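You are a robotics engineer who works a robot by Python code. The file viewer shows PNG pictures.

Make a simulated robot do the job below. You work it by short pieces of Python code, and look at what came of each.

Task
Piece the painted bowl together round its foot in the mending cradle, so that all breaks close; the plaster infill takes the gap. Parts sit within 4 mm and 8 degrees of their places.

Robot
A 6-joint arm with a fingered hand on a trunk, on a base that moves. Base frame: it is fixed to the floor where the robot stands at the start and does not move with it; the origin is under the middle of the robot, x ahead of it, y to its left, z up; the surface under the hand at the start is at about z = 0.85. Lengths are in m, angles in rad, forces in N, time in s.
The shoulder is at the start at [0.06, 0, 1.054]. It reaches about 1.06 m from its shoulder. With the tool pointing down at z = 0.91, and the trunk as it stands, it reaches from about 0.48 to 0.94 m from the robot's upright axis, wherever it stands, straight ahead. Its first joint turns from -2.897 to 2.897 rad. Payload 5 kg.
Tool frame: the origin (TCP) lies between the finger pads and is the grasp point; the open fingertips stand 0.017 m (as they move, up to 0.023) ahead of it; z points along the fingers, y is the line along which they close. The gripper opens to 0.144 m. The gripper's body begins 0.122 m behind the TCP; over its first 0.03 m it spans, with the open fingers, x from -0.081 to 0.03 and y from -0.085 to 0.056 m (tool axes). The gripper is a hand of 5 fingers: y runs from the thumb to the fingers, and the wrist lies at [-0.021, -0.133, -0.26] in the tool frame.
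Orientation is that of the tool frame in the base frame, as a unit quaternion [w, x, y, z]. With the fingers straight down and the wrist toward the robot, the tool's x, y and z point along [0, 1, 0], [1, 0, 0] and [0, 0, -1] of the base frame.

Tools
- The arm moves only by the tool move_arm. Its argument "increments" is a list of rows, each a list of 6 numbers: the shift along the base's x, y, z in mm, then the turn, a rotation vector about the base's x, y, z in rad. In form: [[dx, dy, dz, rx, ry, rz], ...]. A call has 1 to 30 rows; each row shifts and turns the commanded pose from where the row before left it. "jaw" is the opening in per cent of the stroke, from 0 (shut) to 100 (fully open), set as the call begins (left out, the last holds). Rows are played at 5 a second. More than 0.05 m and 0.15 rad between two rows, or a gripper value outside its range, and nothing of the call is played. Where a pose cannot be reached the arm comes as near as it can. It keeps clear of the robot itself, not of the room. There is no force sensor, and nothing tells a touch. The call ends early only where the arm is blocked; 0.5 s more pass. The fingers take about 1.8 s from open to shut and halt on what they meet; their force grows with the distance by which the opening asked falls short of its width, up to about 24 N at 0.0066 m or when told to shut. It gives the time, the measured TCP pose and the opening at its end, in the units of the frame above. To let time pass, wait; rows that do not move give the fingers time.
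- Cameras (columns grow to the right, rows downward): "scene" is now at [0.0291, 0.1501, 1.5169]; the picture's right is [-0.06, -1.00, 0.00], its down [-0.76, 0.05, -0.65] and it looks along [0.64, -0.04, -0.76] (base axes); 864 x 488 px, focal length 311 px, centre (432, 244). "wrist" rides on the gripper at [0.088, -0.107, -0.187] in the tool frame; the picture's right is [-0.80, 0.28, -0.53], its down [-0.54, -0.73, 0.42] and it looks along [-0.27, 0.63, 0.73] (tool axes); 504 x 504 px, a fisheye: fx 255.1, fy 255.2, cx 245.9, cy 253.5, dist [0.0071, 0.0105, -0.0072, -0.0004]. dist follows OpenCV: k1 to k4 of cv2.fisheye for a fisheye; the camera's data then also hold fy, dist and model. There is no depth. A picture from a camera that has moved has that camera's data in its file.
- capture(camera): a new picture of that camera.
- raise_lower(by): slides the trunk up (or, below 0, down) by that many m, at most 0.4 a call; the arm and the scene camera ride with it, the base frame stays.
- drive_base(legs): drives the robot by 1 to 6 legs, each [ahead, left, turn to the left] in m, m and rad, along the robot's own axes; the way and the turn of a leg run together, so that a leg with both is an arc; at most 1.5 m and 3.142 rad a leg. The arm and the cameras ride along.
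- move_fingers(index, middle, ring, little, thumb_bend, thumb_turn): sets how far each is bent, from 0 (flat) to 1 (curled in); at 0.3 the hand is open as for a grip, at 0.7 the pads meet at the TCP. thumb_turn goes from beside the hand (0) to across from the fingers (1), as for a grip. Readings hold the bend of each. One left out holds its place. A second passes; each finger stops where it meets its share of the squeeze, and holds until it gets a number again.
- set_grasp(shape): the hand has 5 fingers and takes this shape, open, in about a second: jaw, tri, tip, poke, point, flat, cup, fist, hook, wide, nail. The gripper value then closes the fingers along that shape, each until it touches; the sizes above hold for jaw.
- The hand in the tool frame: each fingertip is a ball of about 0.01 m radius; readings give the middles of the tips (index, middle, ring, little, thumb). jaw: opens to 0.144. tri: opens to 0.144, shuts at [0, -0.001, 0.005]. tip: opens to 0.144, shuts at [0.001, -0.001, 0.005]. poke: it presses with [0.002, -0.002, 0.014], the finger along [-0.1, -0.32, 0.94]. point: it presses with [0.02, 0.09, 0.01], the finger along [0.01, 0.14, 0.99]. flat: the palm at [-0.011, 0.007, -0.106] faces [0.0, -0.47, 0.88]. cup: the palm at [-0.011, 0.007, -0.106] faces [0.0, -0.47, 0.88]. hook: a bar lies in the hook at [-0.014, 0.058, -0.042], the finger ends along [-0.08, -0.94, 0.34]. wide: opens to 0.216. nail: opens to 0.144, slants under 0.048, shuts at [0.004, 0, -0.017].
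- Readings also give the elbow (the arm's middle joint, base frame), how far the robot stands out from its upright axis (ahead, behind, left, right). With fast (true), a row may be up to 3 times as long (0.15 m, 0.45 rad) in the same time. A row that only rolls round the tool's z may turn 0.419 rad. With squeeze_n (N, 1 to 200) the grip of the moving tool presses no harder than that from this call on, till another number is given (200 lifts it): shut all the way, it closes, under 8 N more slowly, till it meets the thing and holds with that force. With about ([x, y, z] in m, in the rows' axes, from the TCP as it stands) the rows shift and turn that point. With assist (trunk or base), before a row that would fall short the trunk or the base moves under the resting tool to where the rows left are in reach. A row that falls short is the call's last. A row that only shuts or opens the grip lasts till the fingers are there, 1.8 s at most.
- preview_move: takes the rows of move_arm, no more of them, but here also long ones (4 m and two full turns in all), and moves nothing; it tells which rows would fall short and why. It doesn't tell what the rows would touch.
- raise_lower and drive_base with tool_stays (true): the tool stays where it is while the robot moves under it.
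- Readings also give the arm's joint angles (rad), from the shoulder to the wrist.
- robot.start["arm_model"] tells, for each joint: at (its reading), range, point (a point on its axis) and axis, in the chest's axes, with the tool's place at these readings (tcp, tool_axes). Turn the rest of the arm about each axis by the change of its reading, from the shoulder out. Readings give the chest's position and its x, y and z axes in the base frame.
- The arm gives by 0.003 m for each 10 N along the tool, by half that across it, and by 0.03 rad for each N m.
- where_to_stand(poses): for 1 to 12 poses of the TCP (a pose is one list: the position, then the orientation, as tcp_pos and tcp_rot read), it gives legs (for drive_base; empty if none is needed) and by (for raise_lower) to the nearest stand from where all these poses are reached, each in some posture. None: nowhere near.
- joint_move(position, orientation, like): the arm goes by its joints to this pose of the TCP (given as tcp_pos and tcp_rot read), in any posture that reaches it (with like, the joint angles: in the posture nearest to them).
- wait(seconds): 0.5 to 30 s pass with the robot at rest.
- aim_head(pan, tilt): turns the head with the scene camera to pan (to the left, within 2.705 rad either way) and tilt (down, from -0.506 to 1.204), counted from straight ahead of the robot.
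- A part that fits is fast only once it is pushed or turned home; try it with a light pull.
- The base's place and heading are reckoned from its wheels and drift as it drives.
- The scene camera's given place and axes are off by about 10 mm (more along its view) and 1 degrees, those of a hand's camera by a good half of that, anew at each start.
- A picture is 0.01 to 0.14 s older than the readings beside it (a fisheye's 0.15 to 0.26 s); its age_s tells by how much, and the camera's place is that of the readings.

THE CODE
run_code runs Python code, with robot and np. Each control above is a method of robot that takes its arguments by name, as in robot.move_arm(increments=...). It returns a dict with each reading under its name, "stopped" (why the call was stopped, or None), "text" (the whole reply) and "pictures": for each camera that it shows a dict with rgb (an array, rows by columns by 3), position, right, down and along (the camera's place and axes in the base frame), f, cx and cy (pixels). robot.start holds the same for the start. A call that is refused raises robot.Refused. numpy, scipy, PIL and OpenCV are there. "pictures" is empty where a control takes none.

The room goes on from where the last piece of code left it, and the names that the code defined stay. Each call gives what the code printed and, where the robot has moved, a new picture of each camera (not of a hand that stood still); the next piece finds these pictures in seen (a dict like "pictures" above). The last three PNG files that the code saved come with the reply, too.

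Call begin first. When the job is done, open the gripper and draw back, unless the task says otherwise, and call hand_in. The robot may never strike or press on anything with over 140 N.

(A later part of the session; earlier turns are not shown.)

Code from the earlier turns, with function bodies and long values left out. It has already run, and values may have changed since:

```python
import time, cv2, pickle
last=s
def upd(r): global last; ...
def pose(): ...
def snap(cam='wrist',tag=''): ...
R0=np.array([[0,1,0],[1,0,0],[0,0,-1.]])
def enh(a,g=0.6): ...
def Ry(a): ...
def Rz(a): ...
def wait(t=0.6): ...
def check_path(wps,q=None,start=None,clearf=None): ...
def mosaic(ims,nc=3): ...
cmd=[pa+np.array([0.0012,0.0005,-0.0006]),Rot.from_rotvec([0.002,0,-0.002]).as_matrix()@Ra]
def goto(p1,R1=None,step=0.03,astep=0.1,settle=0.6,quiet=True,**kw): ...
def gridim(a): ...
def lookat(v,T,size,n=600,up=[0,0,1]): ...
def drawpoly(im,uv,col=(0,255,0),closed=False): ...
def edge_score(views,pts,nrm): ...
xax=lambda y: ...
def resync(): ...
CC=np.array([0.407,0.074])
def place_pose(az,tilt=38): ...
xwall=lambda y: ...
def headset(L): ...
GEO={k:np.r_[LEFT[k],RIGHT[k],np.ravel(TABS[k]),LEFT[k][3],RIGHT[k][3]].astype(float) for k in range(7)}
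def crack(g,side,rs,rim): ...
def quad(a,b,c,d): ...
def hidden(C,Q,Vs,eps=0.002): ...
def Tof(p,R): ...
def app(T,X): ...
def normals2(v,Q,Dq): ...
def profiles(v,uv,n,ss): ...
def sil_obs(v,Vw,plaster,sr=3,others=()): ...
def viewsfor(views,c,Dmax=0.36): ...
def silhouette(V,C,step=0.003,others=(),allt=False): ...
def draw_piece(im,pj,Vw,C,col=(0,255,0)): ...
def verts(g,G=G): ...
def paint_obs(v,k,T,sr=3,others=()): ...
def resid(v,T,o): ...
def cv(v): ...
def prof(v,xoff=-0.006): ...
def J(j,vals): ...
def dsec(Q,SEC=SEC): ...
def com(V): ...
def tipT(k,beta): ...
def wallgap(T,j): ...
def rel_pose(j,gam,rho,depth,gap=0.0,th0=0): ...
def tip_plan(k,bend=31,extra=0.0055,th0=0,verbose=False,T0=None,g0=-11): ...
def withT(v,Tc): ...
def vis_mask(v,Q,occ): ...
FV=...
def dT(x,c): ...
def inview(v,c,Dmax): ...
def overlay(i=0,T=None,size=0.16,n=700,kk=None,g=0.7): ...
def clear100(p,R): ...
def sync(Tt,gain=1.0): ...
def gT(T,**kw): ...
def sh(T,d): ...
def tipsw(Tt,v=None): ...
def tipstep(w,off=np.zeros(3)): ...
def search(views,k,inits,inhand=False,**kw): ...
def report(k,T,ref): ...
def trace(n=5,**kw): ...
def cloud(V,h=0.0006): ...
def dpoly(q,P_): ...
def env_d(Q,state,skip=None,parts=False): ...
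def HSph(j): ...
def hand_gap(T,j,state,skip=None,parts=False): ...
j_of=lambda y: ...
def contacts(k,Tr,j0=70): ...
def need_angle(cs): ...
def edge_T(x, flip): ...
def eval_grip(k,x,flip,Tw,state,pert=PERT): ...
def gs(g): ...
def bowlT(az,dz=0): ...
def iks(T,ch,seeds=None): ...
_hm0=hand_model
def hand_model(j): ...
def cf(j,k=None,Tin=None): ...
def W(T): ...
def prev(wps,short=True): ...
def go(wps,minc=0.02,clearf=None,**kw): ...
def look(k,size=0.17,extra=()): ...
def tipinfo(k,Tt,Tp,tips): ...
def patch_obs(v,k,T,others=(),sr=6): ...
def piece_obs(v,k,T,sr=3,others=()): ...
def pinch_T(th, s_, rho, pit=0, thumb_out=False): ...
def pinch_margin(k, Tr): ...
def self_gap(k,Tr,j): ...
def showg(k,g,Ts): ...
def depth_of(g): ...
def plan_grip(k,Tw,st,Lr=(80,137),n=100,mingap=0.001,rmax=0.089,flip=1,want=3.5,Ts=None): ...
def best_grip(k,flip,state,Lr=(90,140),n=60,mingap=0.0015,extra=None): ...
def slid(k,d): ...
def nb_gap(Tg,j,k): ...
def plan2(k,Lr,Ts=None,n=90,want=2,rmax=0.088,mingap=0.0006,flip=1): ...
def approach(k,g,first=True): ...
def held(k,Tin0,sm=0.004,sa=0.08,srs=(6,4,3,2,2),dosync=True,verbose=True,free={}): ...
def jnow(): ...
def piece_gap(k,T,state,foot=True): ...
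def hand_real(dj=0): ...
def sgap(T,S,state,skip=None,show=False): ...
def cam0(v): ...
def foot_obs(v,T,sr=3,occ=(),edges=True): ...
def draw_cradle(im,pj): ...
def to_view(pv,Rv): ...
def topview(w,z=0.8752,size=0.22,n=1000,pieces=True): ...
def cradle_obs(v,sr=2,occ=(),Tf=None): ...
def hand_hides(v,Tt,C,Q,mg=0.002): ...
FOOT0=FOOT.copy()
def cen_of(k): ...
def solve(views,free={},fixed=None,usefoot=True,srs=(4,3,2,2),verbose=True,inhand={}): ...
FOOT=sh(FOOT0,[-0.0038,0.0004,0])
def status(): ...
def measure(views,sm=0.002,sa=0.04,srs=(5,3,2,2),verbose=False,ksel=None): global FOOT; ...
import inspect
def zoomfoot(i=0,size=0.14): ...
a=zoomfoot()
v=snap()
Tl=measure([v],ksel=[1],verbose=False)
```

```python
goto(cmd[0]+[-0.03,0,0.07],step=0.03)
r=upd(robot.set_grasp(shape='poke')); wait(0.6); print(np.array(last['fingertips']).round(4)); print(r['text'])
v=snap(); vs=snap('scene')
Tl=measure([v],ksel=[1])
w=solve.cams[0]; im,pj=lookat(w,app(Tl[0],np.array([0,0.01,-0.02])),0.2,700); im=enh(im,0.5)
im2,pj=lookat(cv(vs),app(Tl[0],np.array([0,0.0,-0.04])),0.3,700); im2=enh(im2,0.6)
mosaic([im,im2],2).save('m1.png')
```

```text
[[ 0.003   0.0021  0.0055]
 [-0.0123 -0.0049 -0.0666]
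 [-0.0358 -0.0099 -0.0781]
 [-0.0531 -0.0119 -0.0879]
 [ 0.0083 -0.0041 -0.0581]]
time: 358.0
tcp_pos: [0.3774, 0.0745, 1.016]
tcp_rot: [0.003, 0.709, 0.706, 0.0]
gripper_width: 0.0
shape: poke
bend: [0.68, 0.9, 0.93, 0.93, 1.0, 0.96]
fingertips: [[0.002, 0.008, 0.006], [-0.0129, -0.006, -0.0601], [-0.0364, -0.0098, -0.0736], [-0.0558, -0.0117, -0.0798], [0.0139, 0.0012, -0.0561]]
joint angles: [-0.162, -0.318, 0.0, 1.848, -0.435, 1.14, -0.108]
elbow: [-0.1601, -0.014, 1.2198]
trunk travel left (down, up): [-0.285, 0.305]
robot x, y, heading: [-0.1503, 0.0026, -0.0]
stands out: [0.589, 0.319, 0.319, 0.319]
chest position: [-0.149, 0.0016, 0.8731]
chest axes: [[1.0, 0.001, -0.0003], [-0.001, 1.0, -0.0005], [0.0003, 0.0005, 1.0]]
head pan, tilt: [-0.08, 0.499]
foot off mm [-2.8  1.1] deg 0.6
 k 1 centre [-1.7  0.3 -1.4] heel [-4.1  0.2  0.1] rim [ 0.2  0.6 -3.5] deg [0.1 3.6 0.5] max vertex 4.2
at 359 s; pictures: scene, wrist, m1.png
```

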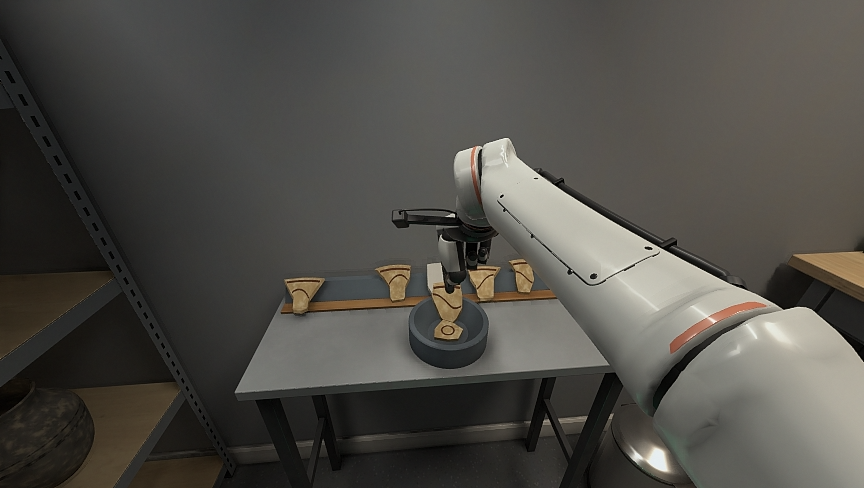

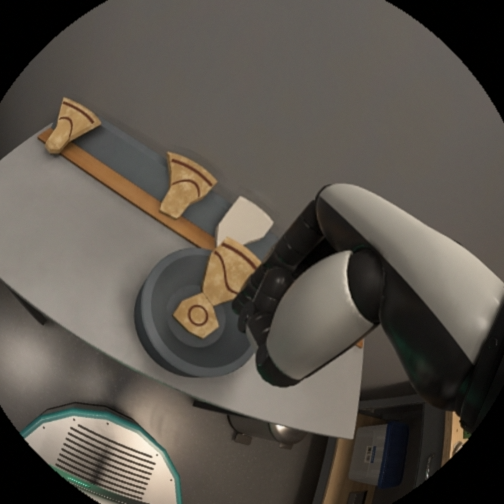

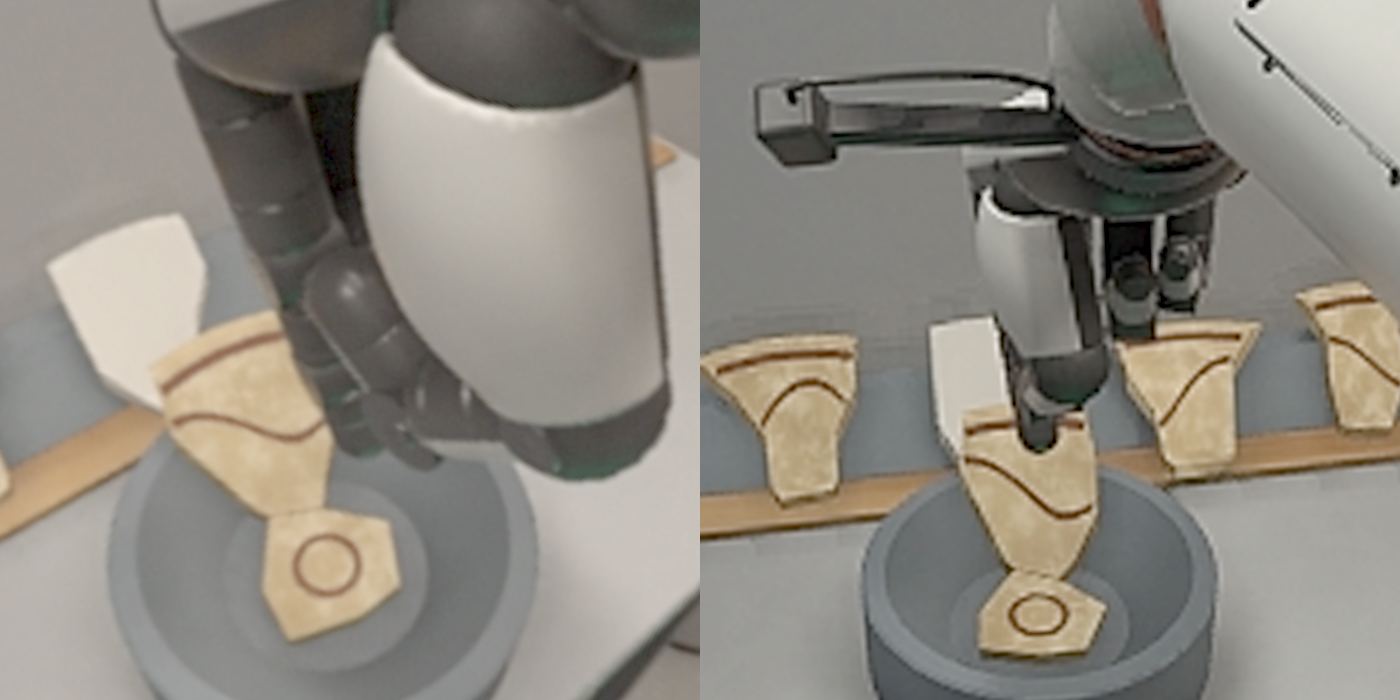

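```python
def tipT_(c,R,i=0): # tool pose that puts fingertip i at c
    return Tof(np.array(c)-R@np.array(last['fingertips'][i]),R)
Rp=Ry(-12)@R0; print(Rp[:,2])
c0=np.array([CC[0]-0.041,CC[1]-0.002,0.8702+0.012])
Tp=tipT_(c0,Rp)
print(prev([W(sh(Tp,[0.004,0,0.04])),W(Tp)]))
gT(sh(Tp,[0.004,0,0.04]))
v=snap(); Tl=measure([v],ksel=[1]); sync(Tl[0])
gT(sh(Tp,[0.002,0,0.012]),step=0.01)
v=snap(); Tl=measure([v],ksel=[1]); sync(Tl[0])
gT(sh(Tp,[0.0,0,0.003]),step=0.003)
v=snap(); Tl=measure([v],ksel=[1]); print('tip',(app(Tl[0],np.array(last['fingertips'][0]))-np.r_[CC,0.8702])*1000)
vs=snap('scene'); im2,pj=lookat(cv(vs),FOOT[:3,3],0.25,700)
mosaic([zoomfoot(),enh(im2,0.6)],2).save('m1.png')
```

```text
[ 0.2079  0.     -0.9781]
would fall short: row 1, 2 (row 1: the arm would meet the robot's body; short by 0.024 m and 0.052 rad; the last pose is in reach with the trunk moved by 0.05 m; with assist the robot looks for a place from which the rows are in reach)
!! [ 3.1976  3.     23.9568] time: 359.5
tcp_pos: [0.37, 0.072, 0.9511]
tcp_rot: [0.059, 0.705, 0.705, 0.055]
gripper_width: 0.0
shape: poke
bend: [0.71, 0.93, 0.95, 0.96, 1.0, 1.0]
fingertips: [[0.003, 0.0018, 0.0036], [-0.0123, -0.0049, -0.0666], [-0.0358, -0.0099, -0.0781], [-0.0531, -0.0119, -0.0879], [0.0093, -0.004, -0.0578]]
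joint angles: [-0.176, -0.463, 0.0, 2.175, -0.415, 0.749, 0.105]
elbow: [-0.212, -0.0226, 1.206]
out of reach, approached as far as the arm can: row 3 (row 3: the arm would meet the robot's body; short by 0.023 m and 0.052 rad)
joints allow a turn about the tool's z of: [3.84, 0.0]
trunk travel left (down, up): [-0.285, 0.305]
robot x, y, heading: [-0.1503, 0.0026, -0.0]
stands out: [0.572, 0.319, 0.319, 0.319]
chest position: [-0.1491, 0.0016, 0.8732]
chest axes: [[1.0, 0.001, -0.0001], [-0.001, 1.0, -0.0005], [0.0001, 0.0005, 1.0]]
head pan, tilt: [-0.08, 0.499]
Traceback (most recent call last):
  File "code79", line 7, in <module>
    gT(sh(Tp,[0.004,0,0.04]))
    ~~^^^^^^^^^^^^^^^^^^^^^^^
  File "code35", line 5, in gT
    def gT(T,**kw): return goto(T[:3,3].copy(),T[:3,:3].copy(),**kw)
                           ~~~~^^^^^^^^^^^^^^^^^^^^^^^^^^^^^^^^^^^^^
  File "code13", line 16, in goto
    r=mv(rows[:30],**kw); rows=rows[30:]
  File "code13", line 10, in mv
    print('!!',(p-cmd[0])*1000,r['text']); raise Exception('move stopped or off')
                                           ^^^^^^^^^^^^^^^^^^^^^^^^^^^^^^^^^^^^^^
Exception: move stopped or off
at 360 s; pictures: scene, wrist
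```

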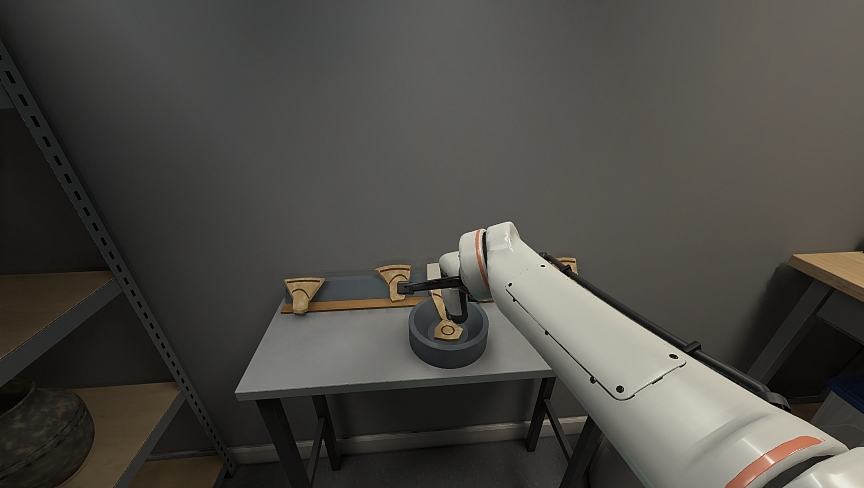

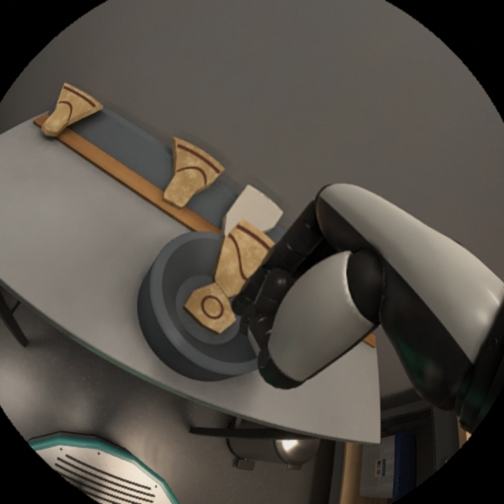

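```python
resync(); 
for yaw in (45,60,90,120,-60,-90):
    Rp=Rz(yaw)@R0; Tp=tipT_(c0,Rp)
    wps=[(cmd[0]+[0.02,0,0.04],cmd[1]),W(sh(Tp,[0.02,0,0.09])),W(sh(Tp,[0.004,0,0.04])),W(Tp),W(sh(Tp,[0.006,0,0]))]
    print(yaw,prev(wps), check_path(wps,start=cmd)['q'].round(2))
```

```text
45 every row is in reach [ 0.11 -0.16  0.    2.03  0.33  1.09 -1.48]
60 every row is in reach [ 0.14 -0.07  0.    1.94  0.31  1.3  -1.81]
90 every row is in reach [ 0.13  0.13  0.    1.72  0.12  1.72 -2.37]
120 every row is in reach [ 0.06  0.3   0.    1.49 -0.2   2.13 -2.91]
-60 every row is in reach [-0.44 -0.09  0.    1.96 -1.12  1.53  1.24]
-90 every row is in reach [-0.44  0.11  0.    1.74 -1.21  1.95  1.45]
at 360 s; pictures: scene, wrist
```

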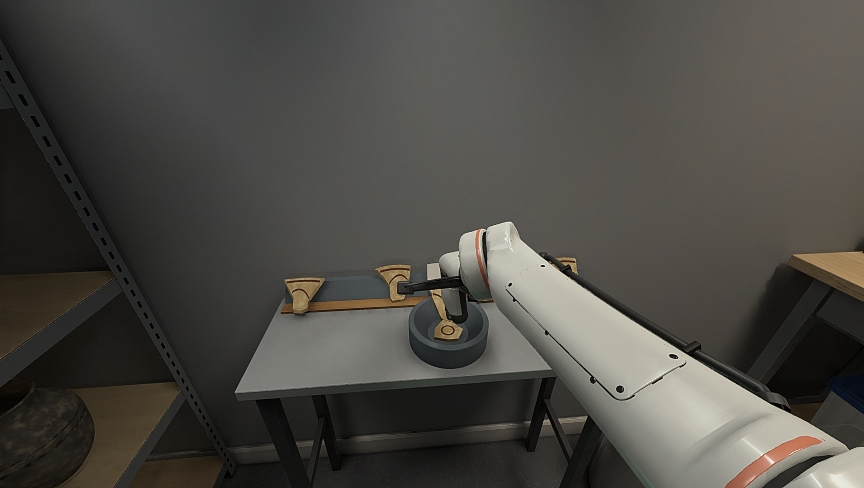

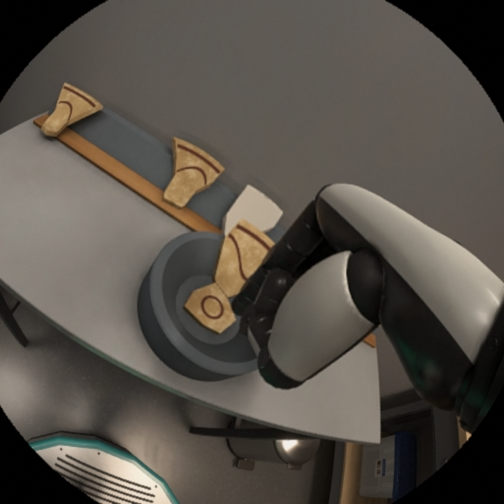

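```python
Rp=Rz(-90)@R0; c0=np.array([CC[0]-0.0405,CC[1]-0.002,0.8702+0.012]); Tp=tipT_(c0,Rp)
go([(cmd[0]+[0.02,0,0.04],cmd[1]),W(sh(Tp,[0.02,0,0.09])),W(sh(Tp,[0.002,0,0.04]))],minc=0.01,clearf=cf(5))
v=snap(); Tl=measure([v],ksel=[1]); sync(Tl[0])
Tp=tipT_(c0,Rp)
gT(sh(Tp,[0.0,0,0.012]),step=0.01)
v=snap(); Tl=measure([v],ksel=[1]); sync(Tl[0])
gT(sh(Tp,[0.0,0,0.003]),step=0.003)
v=snap(); Tl=measure([v],ksel=[1]); print('tip',(app(Tl[0],np.array(last['fingertips'][0]))-np.r_[CC,0.8702])*1000)
vs=snap('scene'); im2,pj=lookat(cv(vs),FOOT[:3,3],0.25,700)
mosaic([zoomfoot(),enh(im2,0.6)],2).save('m1.png')
```

```text
foot off mm [-2.7  0.8] deg 0.6
 k 1 centre [-1.7  0.2 -1.3] heel [-3.2 -0.  -0.3] rim [-0.5  0.5 -2.6] deg [-0.1  2.3  0.4] max vertex 3.4
sync [-1.7 -0.6 -3. ] [ 7. -4. -5.]
foot off mm [-2.7  0.8] deg 0.6
 k 1 centre [-1.6  0.2 -1.3] heel [-3.2 -0.  -0.3] rim [-0.3  0.5 -2.6] deg [-0.1  2.4  0.4] max vertex 3.3
sync [ 0.1 -0.8  1.7] [-4. -1. -4.]
foot off mm [-2.7  0.8] deg 0.4
 k 1 centre [-1.6  0.2 -1.3] heel [-3.3 -0.1 -0.2] rim [-0.2  0.5 -2.7] deg [-0.2  2.6  0.4] max vertex 3.4
tip [-39.9869  -2.7379  13.6825]
at 369 s; pictures: scene, wrist, m1.png
```

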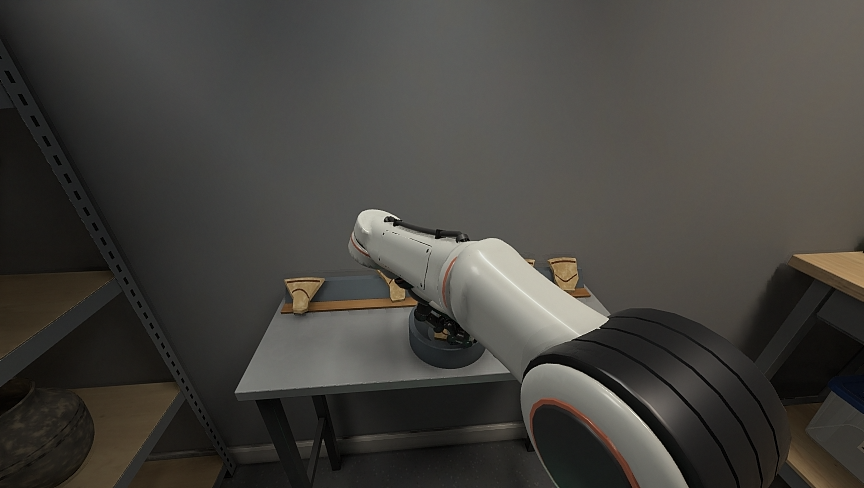

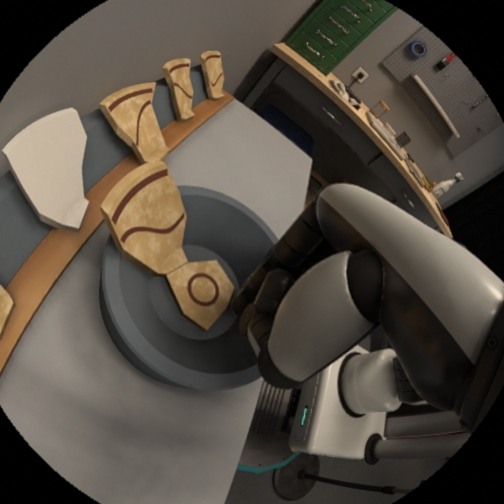

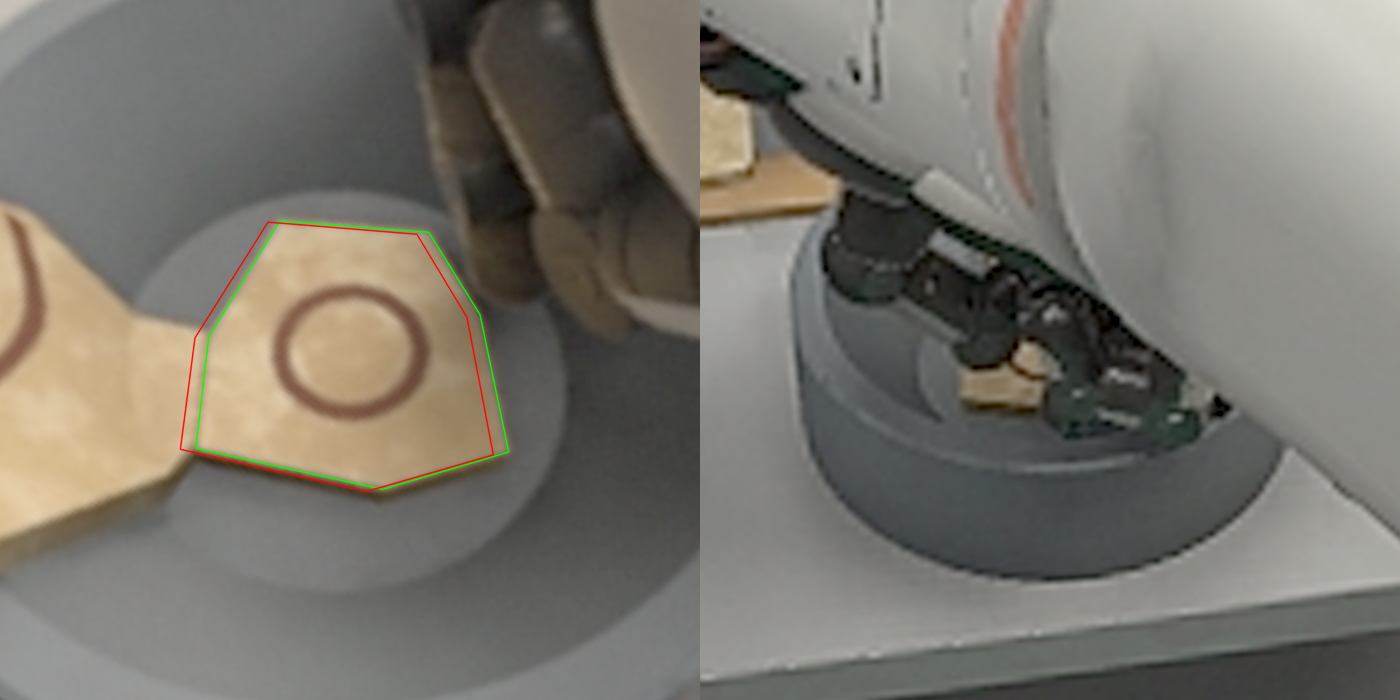

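```python
def tipnow(Tl): return ((app(Tl[0],np.array(last['fingertips'][0]))-np.r_[CC,0.8702])*1000).round(1)
goto(cmd[0]+[0,0,-0.0024],step=0.002)
for it in range(5):
    goto(cmd[0]+[0.0015,-0.0002,0],step=0.001)
    v=snap(); Tl=measure([v],ksel=[1]); print('tip',tipnow(Tl),last['fingertips'][0])
    if FOOT[0,3]-FOOT0[0,3]>-0.0008: break
mosaic([zoomfoot()],1).save('m1.png')
```

```text
foot off mm [-2.7  0.8] deg 0.6
 k 1 centre [-1.6  0.3 -1.1] heel [-3.2  0.1 -0.1] rim [-0.3  0.5 -2.5] deg [-0.   2.4  0.4] max vertex 3.3
tip [-37.5  -2.1  11.6] [0.003, 0.0018, 0.0036]
foot off mm [-2.5  0.9] deg 1.0
 k 1 centre [-1.7  0.1 -1.4] heel [-3.2 -0.1 -0.4] rim [-0.4  0.4 -2.7] deg [-0.   2.4  0.4] max vertex 3.4
tip [-36.7  -2.6  11.3] [0.003, 0.0018, 0.0036]
foot off mm [-1.9  1.4] deg 1.0
 k 1 centre [-1.5  0.2 -1.1] heel [-3.  -0.1 -0.2] rim [-0.4  0.5 -2.3] deg [-0.1  2.2  0.5] max vertex 3.1
tip [-34.6   0.1  11.6] [0.0035, -0.0013, 0.0039]
foot off mm [0.6 3.7] deg 1.5
 k 1 centre [-1.   0.2 -1. ] heel [-1.9 -0.5 -0.4] rim [-0.3  1.  -1.8] deg [-0.5  1.4  1. ] max vertex 2.3
tip [-33.2  -3.   10.7] [0.0031, 0.0025, 0.0043]
at 375 s; pictures: scene, wrist, m1.png
```

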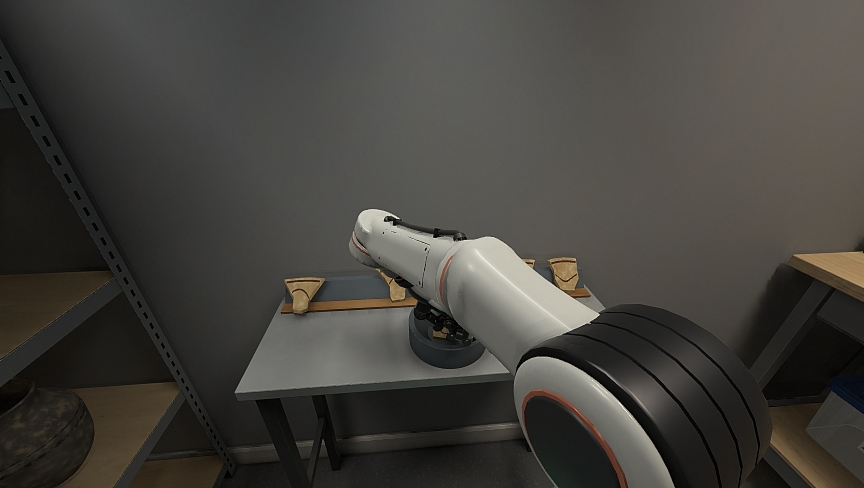

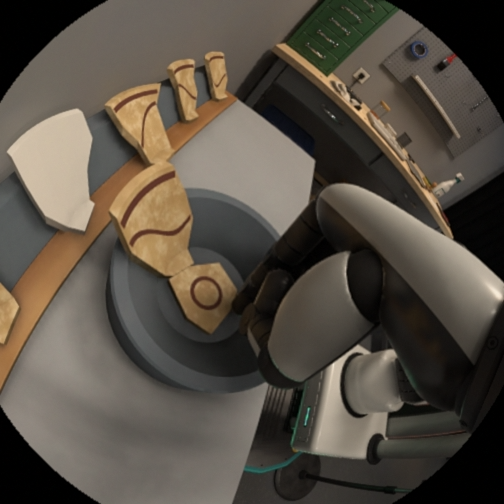

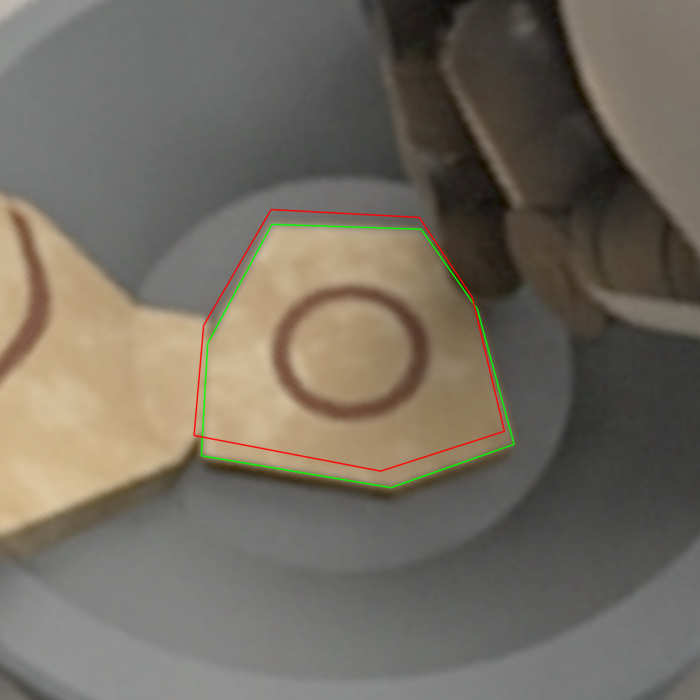

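```python
for it in range(4):
    goto(cmd[0]+[0.0001,-0.0013,0],step=0.001)
    v=snap(); Tl=measure([v],ksel=[1]); print('tip',tipnow(Tl),last['fingertips'][0])
    if FOOT[1,3]-FOOT0[1,3]<0.0008 or abs(np.degrees(np.arctan2(FOOT[1,0],FOOT[0,0])))>3.5: break
mosaic([zoomfoot()],1).save('m1.png')
```

```text
foot off mm [1.2 5.1] deg 1.2
 k 1 centre [-1.1  0.4 -0.7] heel [-1.9 -0.3 -0.1] rim [-0.4  1.2 -1.4] deg [-0.5  1.3  1. ] max vertex 2.2
tip [-33.3  -2.4  10.8] [0.0036, 0.0008, 0.0046]
foot off mm [1.2 5.2] deg 1.3
 k 1 centre [-1.1  0.4 -0.8] heel [-2.  -0.4 -0.2] rim [-0.4  1.2 -1.5] deg [-0.5  1.3  1. ] max vertex 2.4
tip [-32.6  -4.4  11.1] [0.0036, 0.0008, 0.0046]
foot off mm [1.3 5.2] deg 1.5
 k 1 centre [-1.1  0.4 -0.7] heel [-1.9 -0.3 -0.2] rim [-0.4  1.2 -1.4] deg [-0.5  1.3  1. ] max vertex 2.3
tip [-33.3  -4.3  11.1] [0.0034, -0.0005, 0.004]
err mm [ 4.4  1.5 -2.7] mrad [-0.  2.  6.]
foot off mm [1.3 5.1] deg 1.8
 k 1 centre [-1.   0.2 -0.8] heel [-1.9 -0.5 -0.3] rim [-0.3  1.  -1.5] deg [-0.5  1.3  1. ] max vertex 2.3
tip [-32.3  -5.8  10.9] [0.0034, -0.0005, 0.004]
at 381 s; pictures: scene, wrist, m1.png
```

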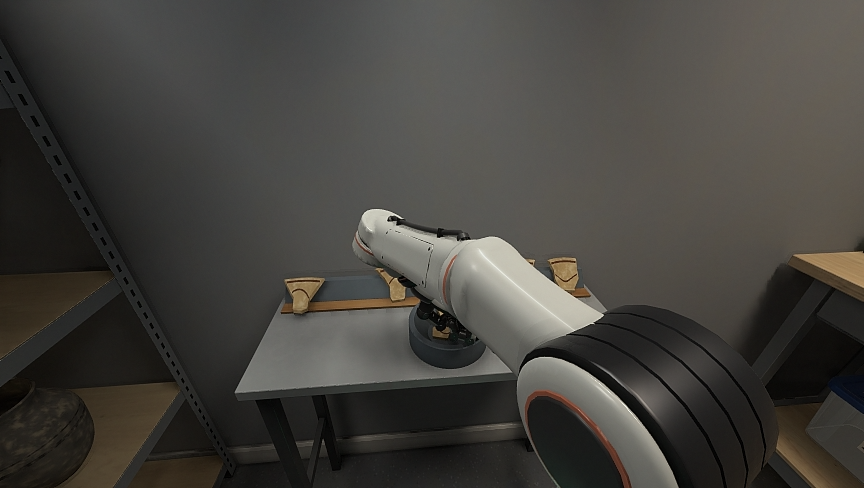

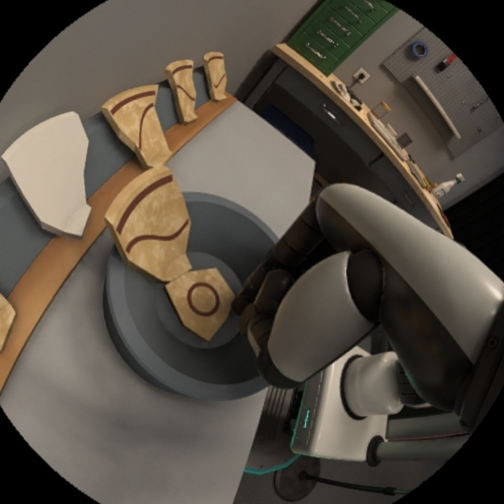

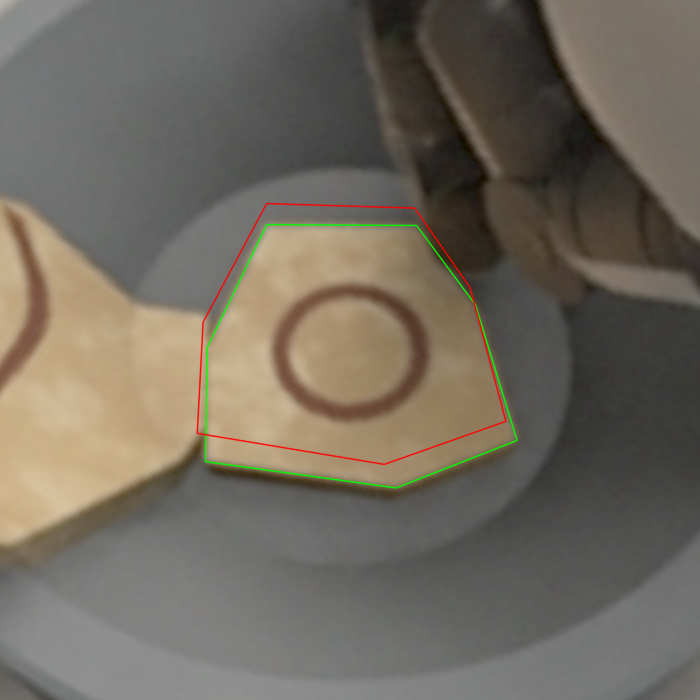

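```python
goto(cmd[0]+[-0.003,0,0.003],step=0.002,settle=0); goto(cmd[0]+[0,0,0.05],step=0.02)
v=snap(); Tl=measure([v],ksel=[1]); sync(Tl[0])
Rp=Rz(-20)@R0; C3=np.r_[CC,0.8702]
cA=C3+[0.006,0.046,0.020]; TA=tipT_(cA,Rp)
wps=[W(sh(TA,[-0.015,-0.01,0.06])),W(sh(TA,[0,-0.002,0.02]))]
print(prev(wps+[W(TA),W(tipT_(C3+[0.004,0.036,0.011],Rp))]))
go(wps,minc=0.004,clearf=cf(5))
v=snap(); Tl=measure([v],ksel=[1]); sync(Tl[0]); TA=tipT_(cA,Rp)
gT(TA,step=0.008)
v=snap(); Tl=measure([v],ksel=[1]); print('tip',tipnow(Tl),last['fingertips'][0]); sync(Tl[0])
mosaic([zoomfoot()],1).save('m1.png')
```

```text
foot off mm [1.3 5. ] deg 1.9
 k 1 centre [-1.   0.3 -1. ] heel [-1.8 -0.5 -0.5] rim [-0.4  1.1 -1.6] deg [-0.5  1.2  1.1] max vertex 2.3
sync [-0.8  0.9 -0.9] [2. 2. 5.]
every row is in reach
err mm [5.5 0.1 0.2] mrad [ 3. -0.  1.]
foot off mm [1.1 5.1] deg 2.1
 k 1 centre [-0.6  0.3 -0.3] heel [-1.1 -0.7  0. ] rim [-0.2  1.5 -0.8] deg [-0.7  0.8  1.5] max vertex 2.1
sync [ 4.6 -0.7  0.3] [ 3. -0.  2.]
foot off mm [1.1 5.1] deg 2.1
 k 1 centre [-0.6  0.4 -0.5] heel [-0.7 -0.5 -0.4] rim [-0.4  1.5 -0.7] deg [-0.6  0.2  1.4] max vertex 2.1
tip [ 4.9 45.9 20.2] [0.0034, -0.0005, 0.004]
sync [-1.1 -0.1  0.2] [-6.  1.  2.]
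at 389 s; pictures: scene, wrist, m1.png
```

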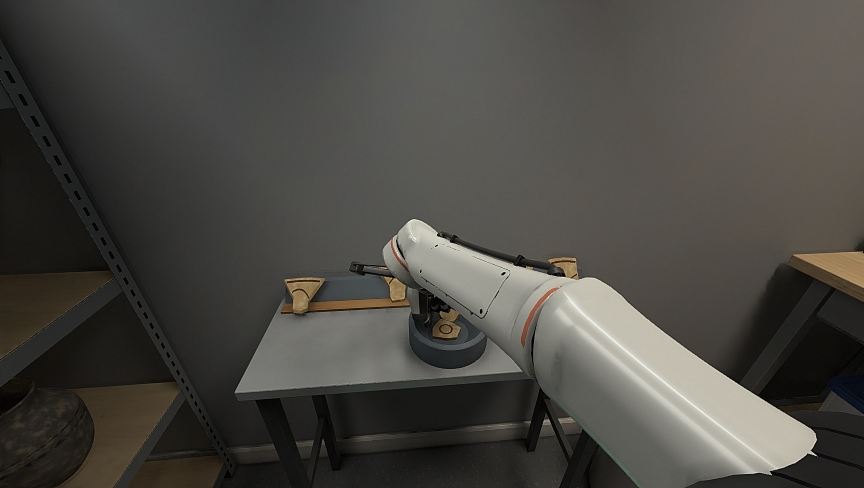

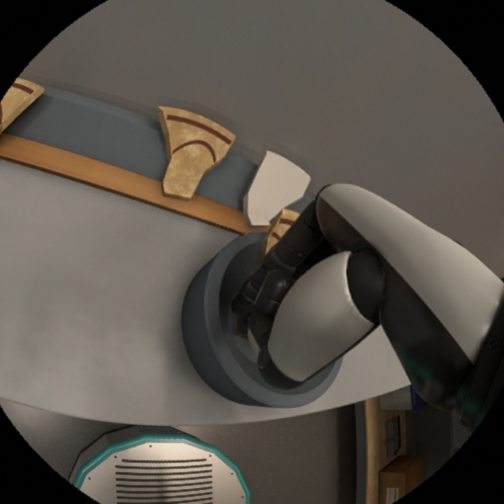

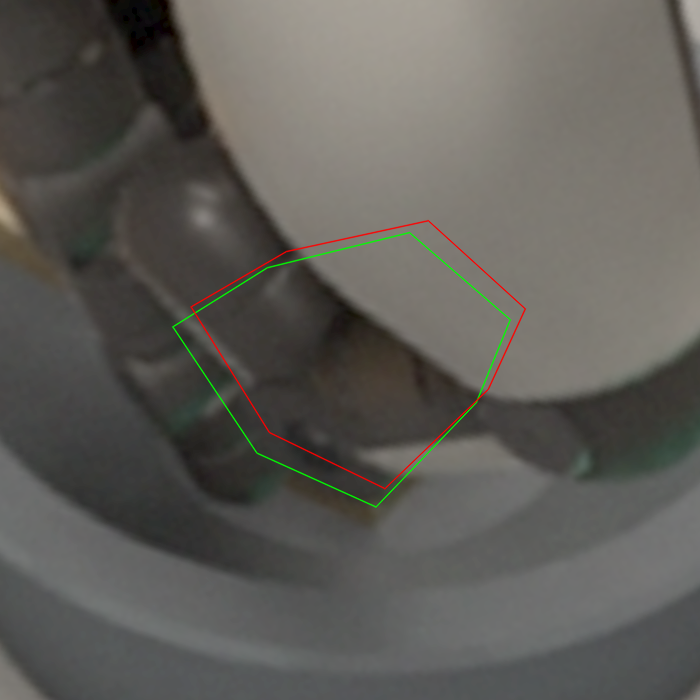

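```python
def m2(): 
    v=snap(); vs=snap('scene'); Tl=measure([v,vs],ksel=[1]); print('tip',tipnow(Tl),last['fingertips'][0]); return Tl
Tl=m2()
for c in ([0.0055,0.0425,0.0135],[0.0052,0.0405,0.0115],[0.0047,0.0385,0.0112]):
    gT(tipT_(C3+c,Rp),step=0.002); Tl=m2()
mosaic([zoomfoot(0),zoomfoot(1)],2).save('m1.png')
```

```text
foot off mm [1.2 5.3] deg 2.4
 k 1 centre [-0.6  0.5 -0.5] heel [-0.6 -0.3 -0.5] rim [-0.6  1.6 -0.5] deg [-0.5 -0.   1.4] max vertex 2.2
tip [ 4.9 45.9 20.2] [0.0034, -0.0005, 0.004]
foot off mm [1.1 5.3] deg 2.6
 k 1 centre [-0.5  0.4 -0.6] heel [-1.  -0.6 -0.3] rim [-0.1  1.4 -1. ] deg [-0.6  0.8  1.3] max vertex 2.0
tip [ 5.6 42.  14.1] [0.003, -0.0003, 0.0038]
foot off mm [0.8 4.7] deg 2.3
 k 1 centre [-0.4  0.1 -0.6] heel [-0.9 -0.9 -0.3] rim [-0.   1.2 -1.1] deg [-0.8  0.8  1.3] max vertex 2.0
tip [ 5.5 41.5 13.3] [0.003, 0.0003, 0.0043]
foot off mm [0.7 3.6] deg 1.7
 k 1 centre [-0.3 -0.2 -0.6] heel [-0.7 -1.3 -0.3] rim [-0.   1.  -0.9] deg [-0.9  0.5  1.3] max vertex 1.9
tip [ 5.4 40.1 13.9] [0.0027, 0.0015, 0.0041]
at 394 s; pictures: scene, wrist, m1.png
```

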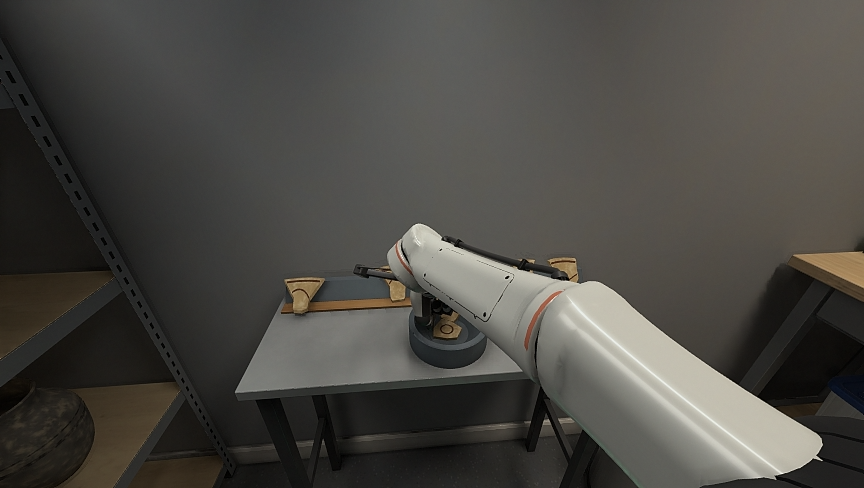

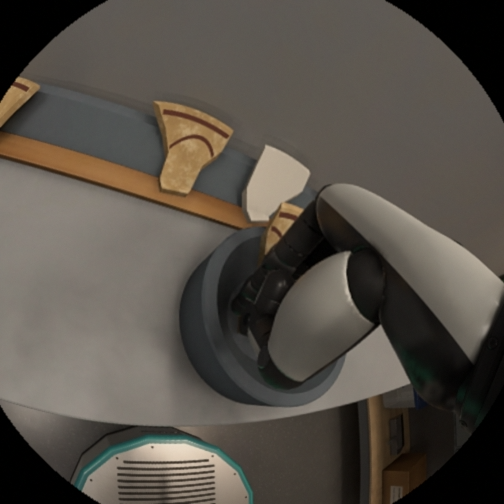

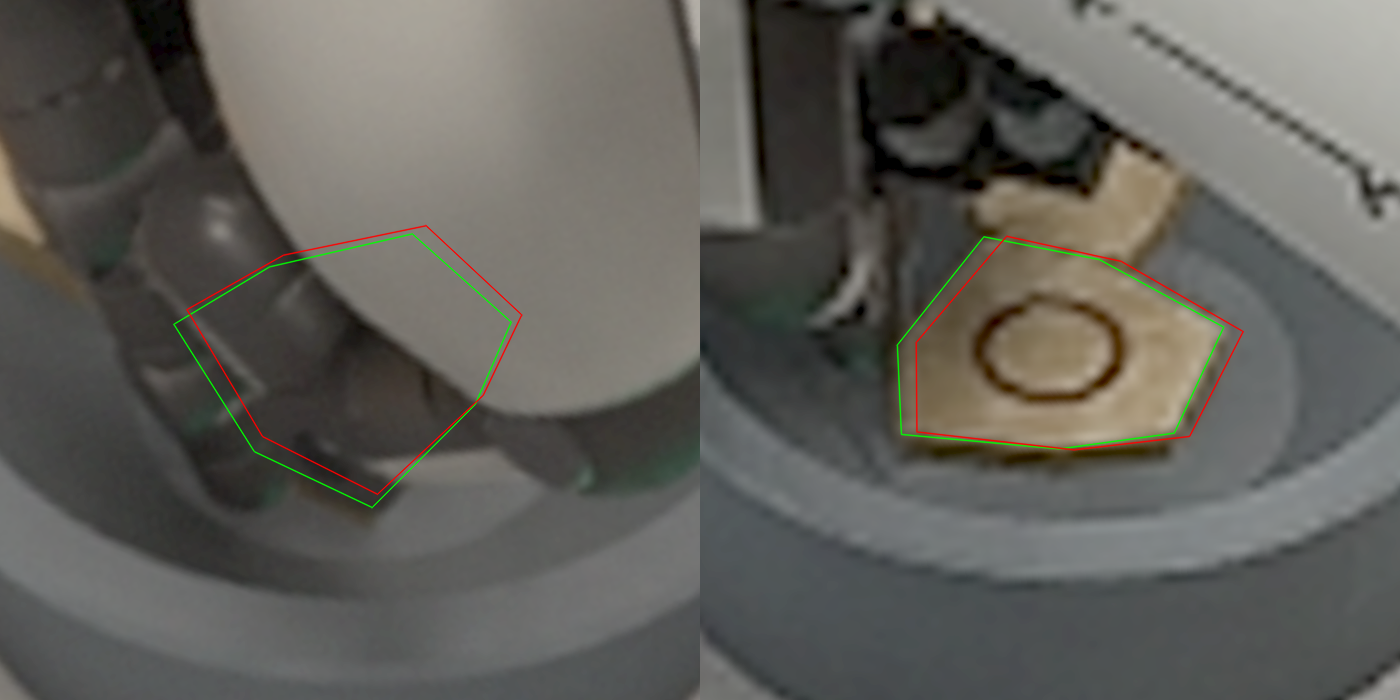

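```python
for it in range(4):
    goto(cmd[0]+[-0.0002,-0.0012,0.0003],step=0.001); Tl=m2()
    if FOOT[1,3]-FOOT0[1,3]<0.0009: break
mosaic([zoomfoot(0),zoomfoot(1)],2).save('m1.png')
```

```text
foot off mm [1.1 2.2] deg 1.7
 k 1 centre [-0.2 -0.2 -0.3] heel [-0.5 -1.3 -0. ] rim [ 0.1  1.1 -0.6] deg [-0.6  0.6  1.8] max vertex 1.9
tip [ 5.2 38.8 13.6] [0.0024, 0.0012, 0.0046]
foot off mm [1.  1.2] deg 1.8
 k 1 centre [-0.  -0.1 -0.2] heel [-0.  -1.2 -0.1] rim [-0.   1.1 -0.2] deg [-0.5  0.   1.7] max vertex 1.8
tip [ 6.7 36.9 14.2] [0.0024, 0.0031, 0.0042]
foot off mm [-1.4 -2.7] deg 1.8
 k 1 centre [-0.6 -0.2 -0.1] heel [-1.  -1.2  0.2] rim [-0.2  0.8 -0.4] deg [-0.6  0.6  1.3] max vertex 1.9
tip [ 1.4 37.  12.2] [0.0041, -0.0016, 0.003]
at 398 s; pictures: scene, wrist, m1.png
```

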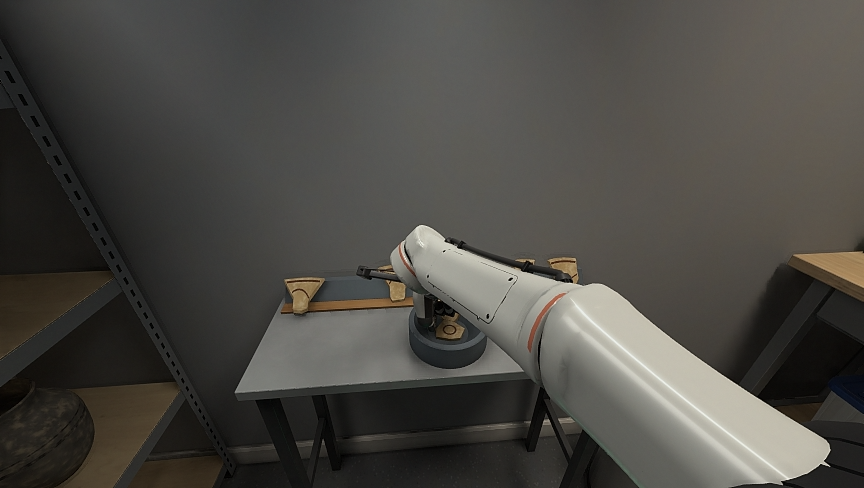

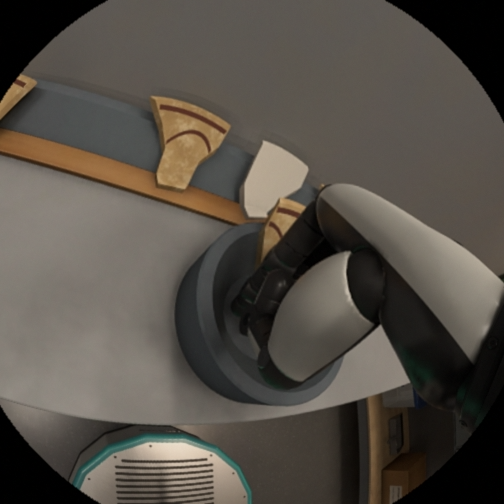

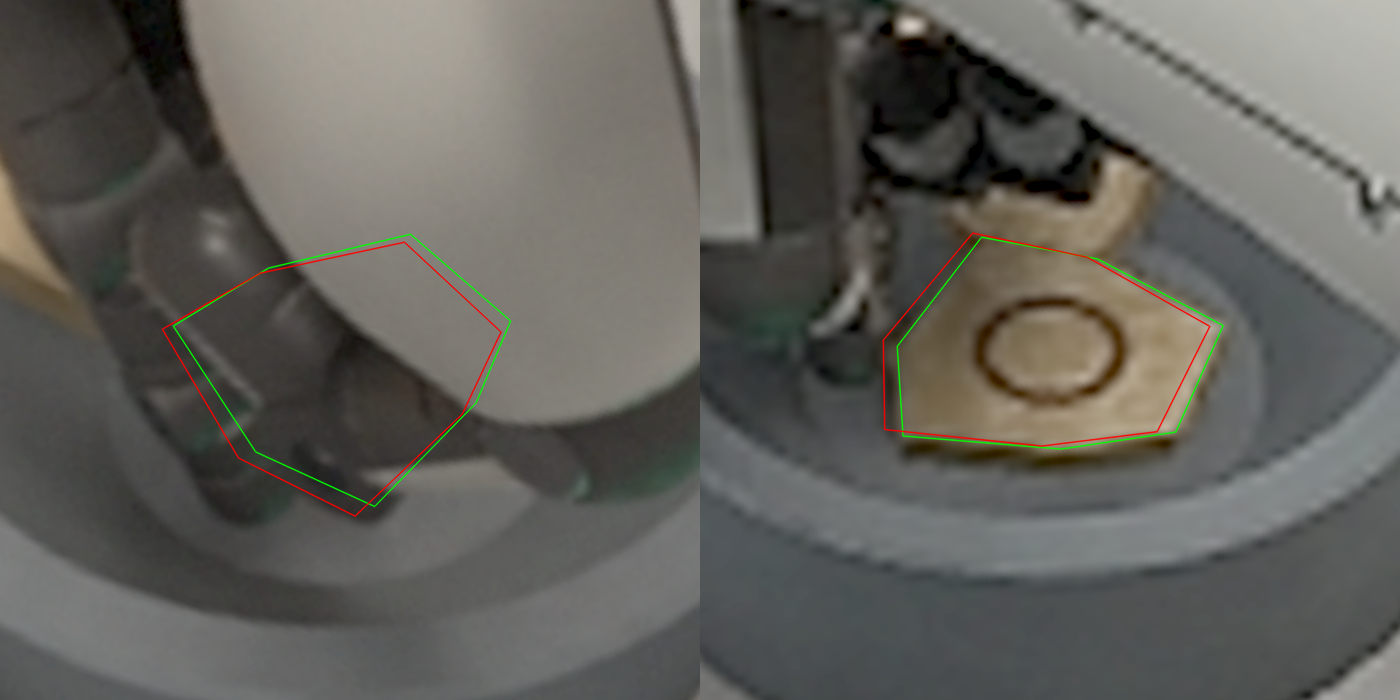

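```python
goto(cmd[0]+[0.0005,0.002,0.004],step=0.002,settle=0); goto(cmd[0]+[0,0,0.04],step=0.02)
Rp=Rz(-40)@R0; dn=np.array([np.cos(np.radians(-119)),np.sin(np.radians(-119)),0])
def cpt(r,h): return C3+dn*r/1000+[0,0,h/1000]
TA=tipT_(cpt(45,21),Rp)
wps=[W(sh(TA,[0,0.005,0.03]))]
print(prev(wps+[W(TA),W(tipT_(cpt(42,11),Rp)),W(tipT_(cpt(37,11),Rp))]))
go(wps,minc=0.004,clearf=cf(5))
v=snap(); Tl=measure([v],ksel=[1]); sync(Tl[0]); TA=tipT_(cpt(45,21),Rp)
gT(TA,step=0.01)
v=snap(); Tl=measure([v],ksel=[1]); print('tip',tipnow(Tl),last['fingertips'][0]); sync(Tl[0])
mosaic([zoomfoot()],1).save('m1.png')
```

```text
every row is in reach
foot off mm [-1.6 -3. ] deg 1.2
 k 1 centre [-1.  -0.4  0.3] heel [-1.6 -1.5  0.7] rim [-0.5  0.6 -0.2] deg [-1.2  0.9  0.7] max vertex 2.6
sync [-0.9 -0.7 -1.5] [-0.  4. -8.]
foot off mm [-1.3 -3.1] deg 1.2
 k 1 centre [-0.6 -0.5 -0. ] heel [-1.3 -1.6  0.4] rim [-0.1  0.5 -0.6] deg [-1.1  1.   0.8] max vertex 2.3
tip [-20.8 -39.7  21.3] [0.0044, -0.0005, 0.0053]
sync [ 1.1 -0.3  0.3] [-1. -3.  4.]
at 404 s; pictures: scene, wrist, m1.png
```

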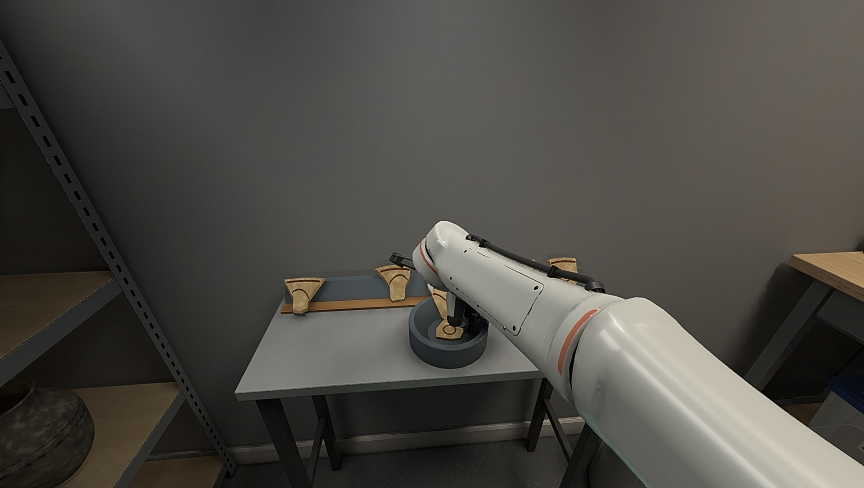

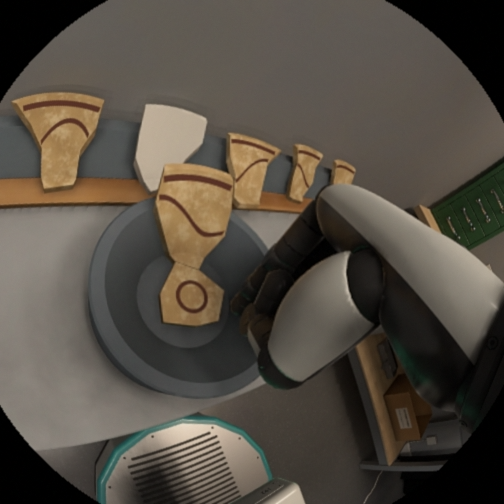

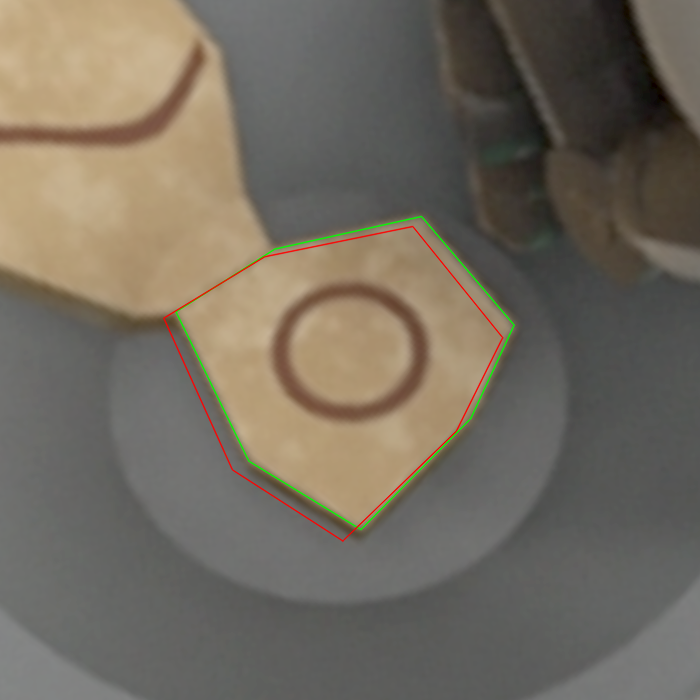

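```python
def m1():
    v=snap(); Tl=measure([v],ksel=[1]); t=tipnow(Tl); print('tip',t,'r',np.hypot(*t[:2]).round(1),last['fingertips'][0]); return Tl
def footerr(): return (FOOT[:3,3]-FOOT0[:3,3])*1000
for r_,h_ in ((43,14),(42,12),(41,11.3),(40,11.3),(39,11.3),(38,11.3)):
    gT(tipT_(cpt(r_,h_),Rp),step=0.002); Tl=m1()
    if footerr()@dn<0.9: break
mosaic([zoomfoot()],1).save('m1.png')
```

```text
foot off mm [-1.3 -3.1] deg 1.1
 k 1 centre [-0.6 -0.5  0. ] heel [-1.1 -1.5  0.3] rim [-0.2  0.5 -0.4] deg [-1.   0.7  0.8] max vertex 2.2
tip [-21.5 -37.   15.2] r 42.8 [0.0044, -0.0005, 0.0053]
foot off mm [-1.3 -3.1] deg 1.2
 k 1 centre [-0.6 -0.5 -0. ] heel [-1.1 -1.6  0.3] rim [-0.1  0.5 -0.5] deg [-1.   0.8  0.8] max vertex 2.2
tip [-21.1 -35.7  12.8] r 41.5 [0.0044, -0.0005, 0.0053]
foot off mm [-1.4 -3.1] deg 1.2
 k 1 centre [-0.7 -0.5  0.1] heel [-1.2 -1.5  0.5] rim [-0.3  0.6 -0.3] deg [-1.1  0.8  0.8] max vertex 2.3
tip [-20.7 -35.2  12.4] r 40.8 [0.0044, -0.0005, 0.0053]
foot off mm [-1.3 -3.1] deg 1.2
 k 1 centre [-0.6 -0.5  0.1] heel [-1.1 -1.5  0.4] rim [-0.2  0.5 -0.4] deg [-1.1  0.8  0.8] max vertex 2.2
tip [-20.3 -34.7  12.8] r 40.2 [0.0044, -0.0005, 0.0053]
foot off mm [-1.4 -3.1] deg 1.2
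 k 1 centre [-0.6 -0.5  0. ] heel [-1.  -1.5  0.3] rim [-0.3  0.5 -0.3] deg [-1.1  0.6  0.7] max vertex 2.0
tip [-19.9 -34.2  12.2] r 39.6 [0.0044, -0.0005, 0.0053]
foot off mm [-1.3 -3.1] deg 1.2
 k 1 centre [-0.7 -0.5  0.1] heel [-1.3 -1.5  0.5] rim [-0.2  0.6 -0.4] deg [-1.   0.9  0.9] max vertex 2.3
tip [-19.3 -32.9  12. ] r 38.1 [0.0044, -0.0005, 0.0053]
at 411 s; pictures: scene, wrist, m1.png
```

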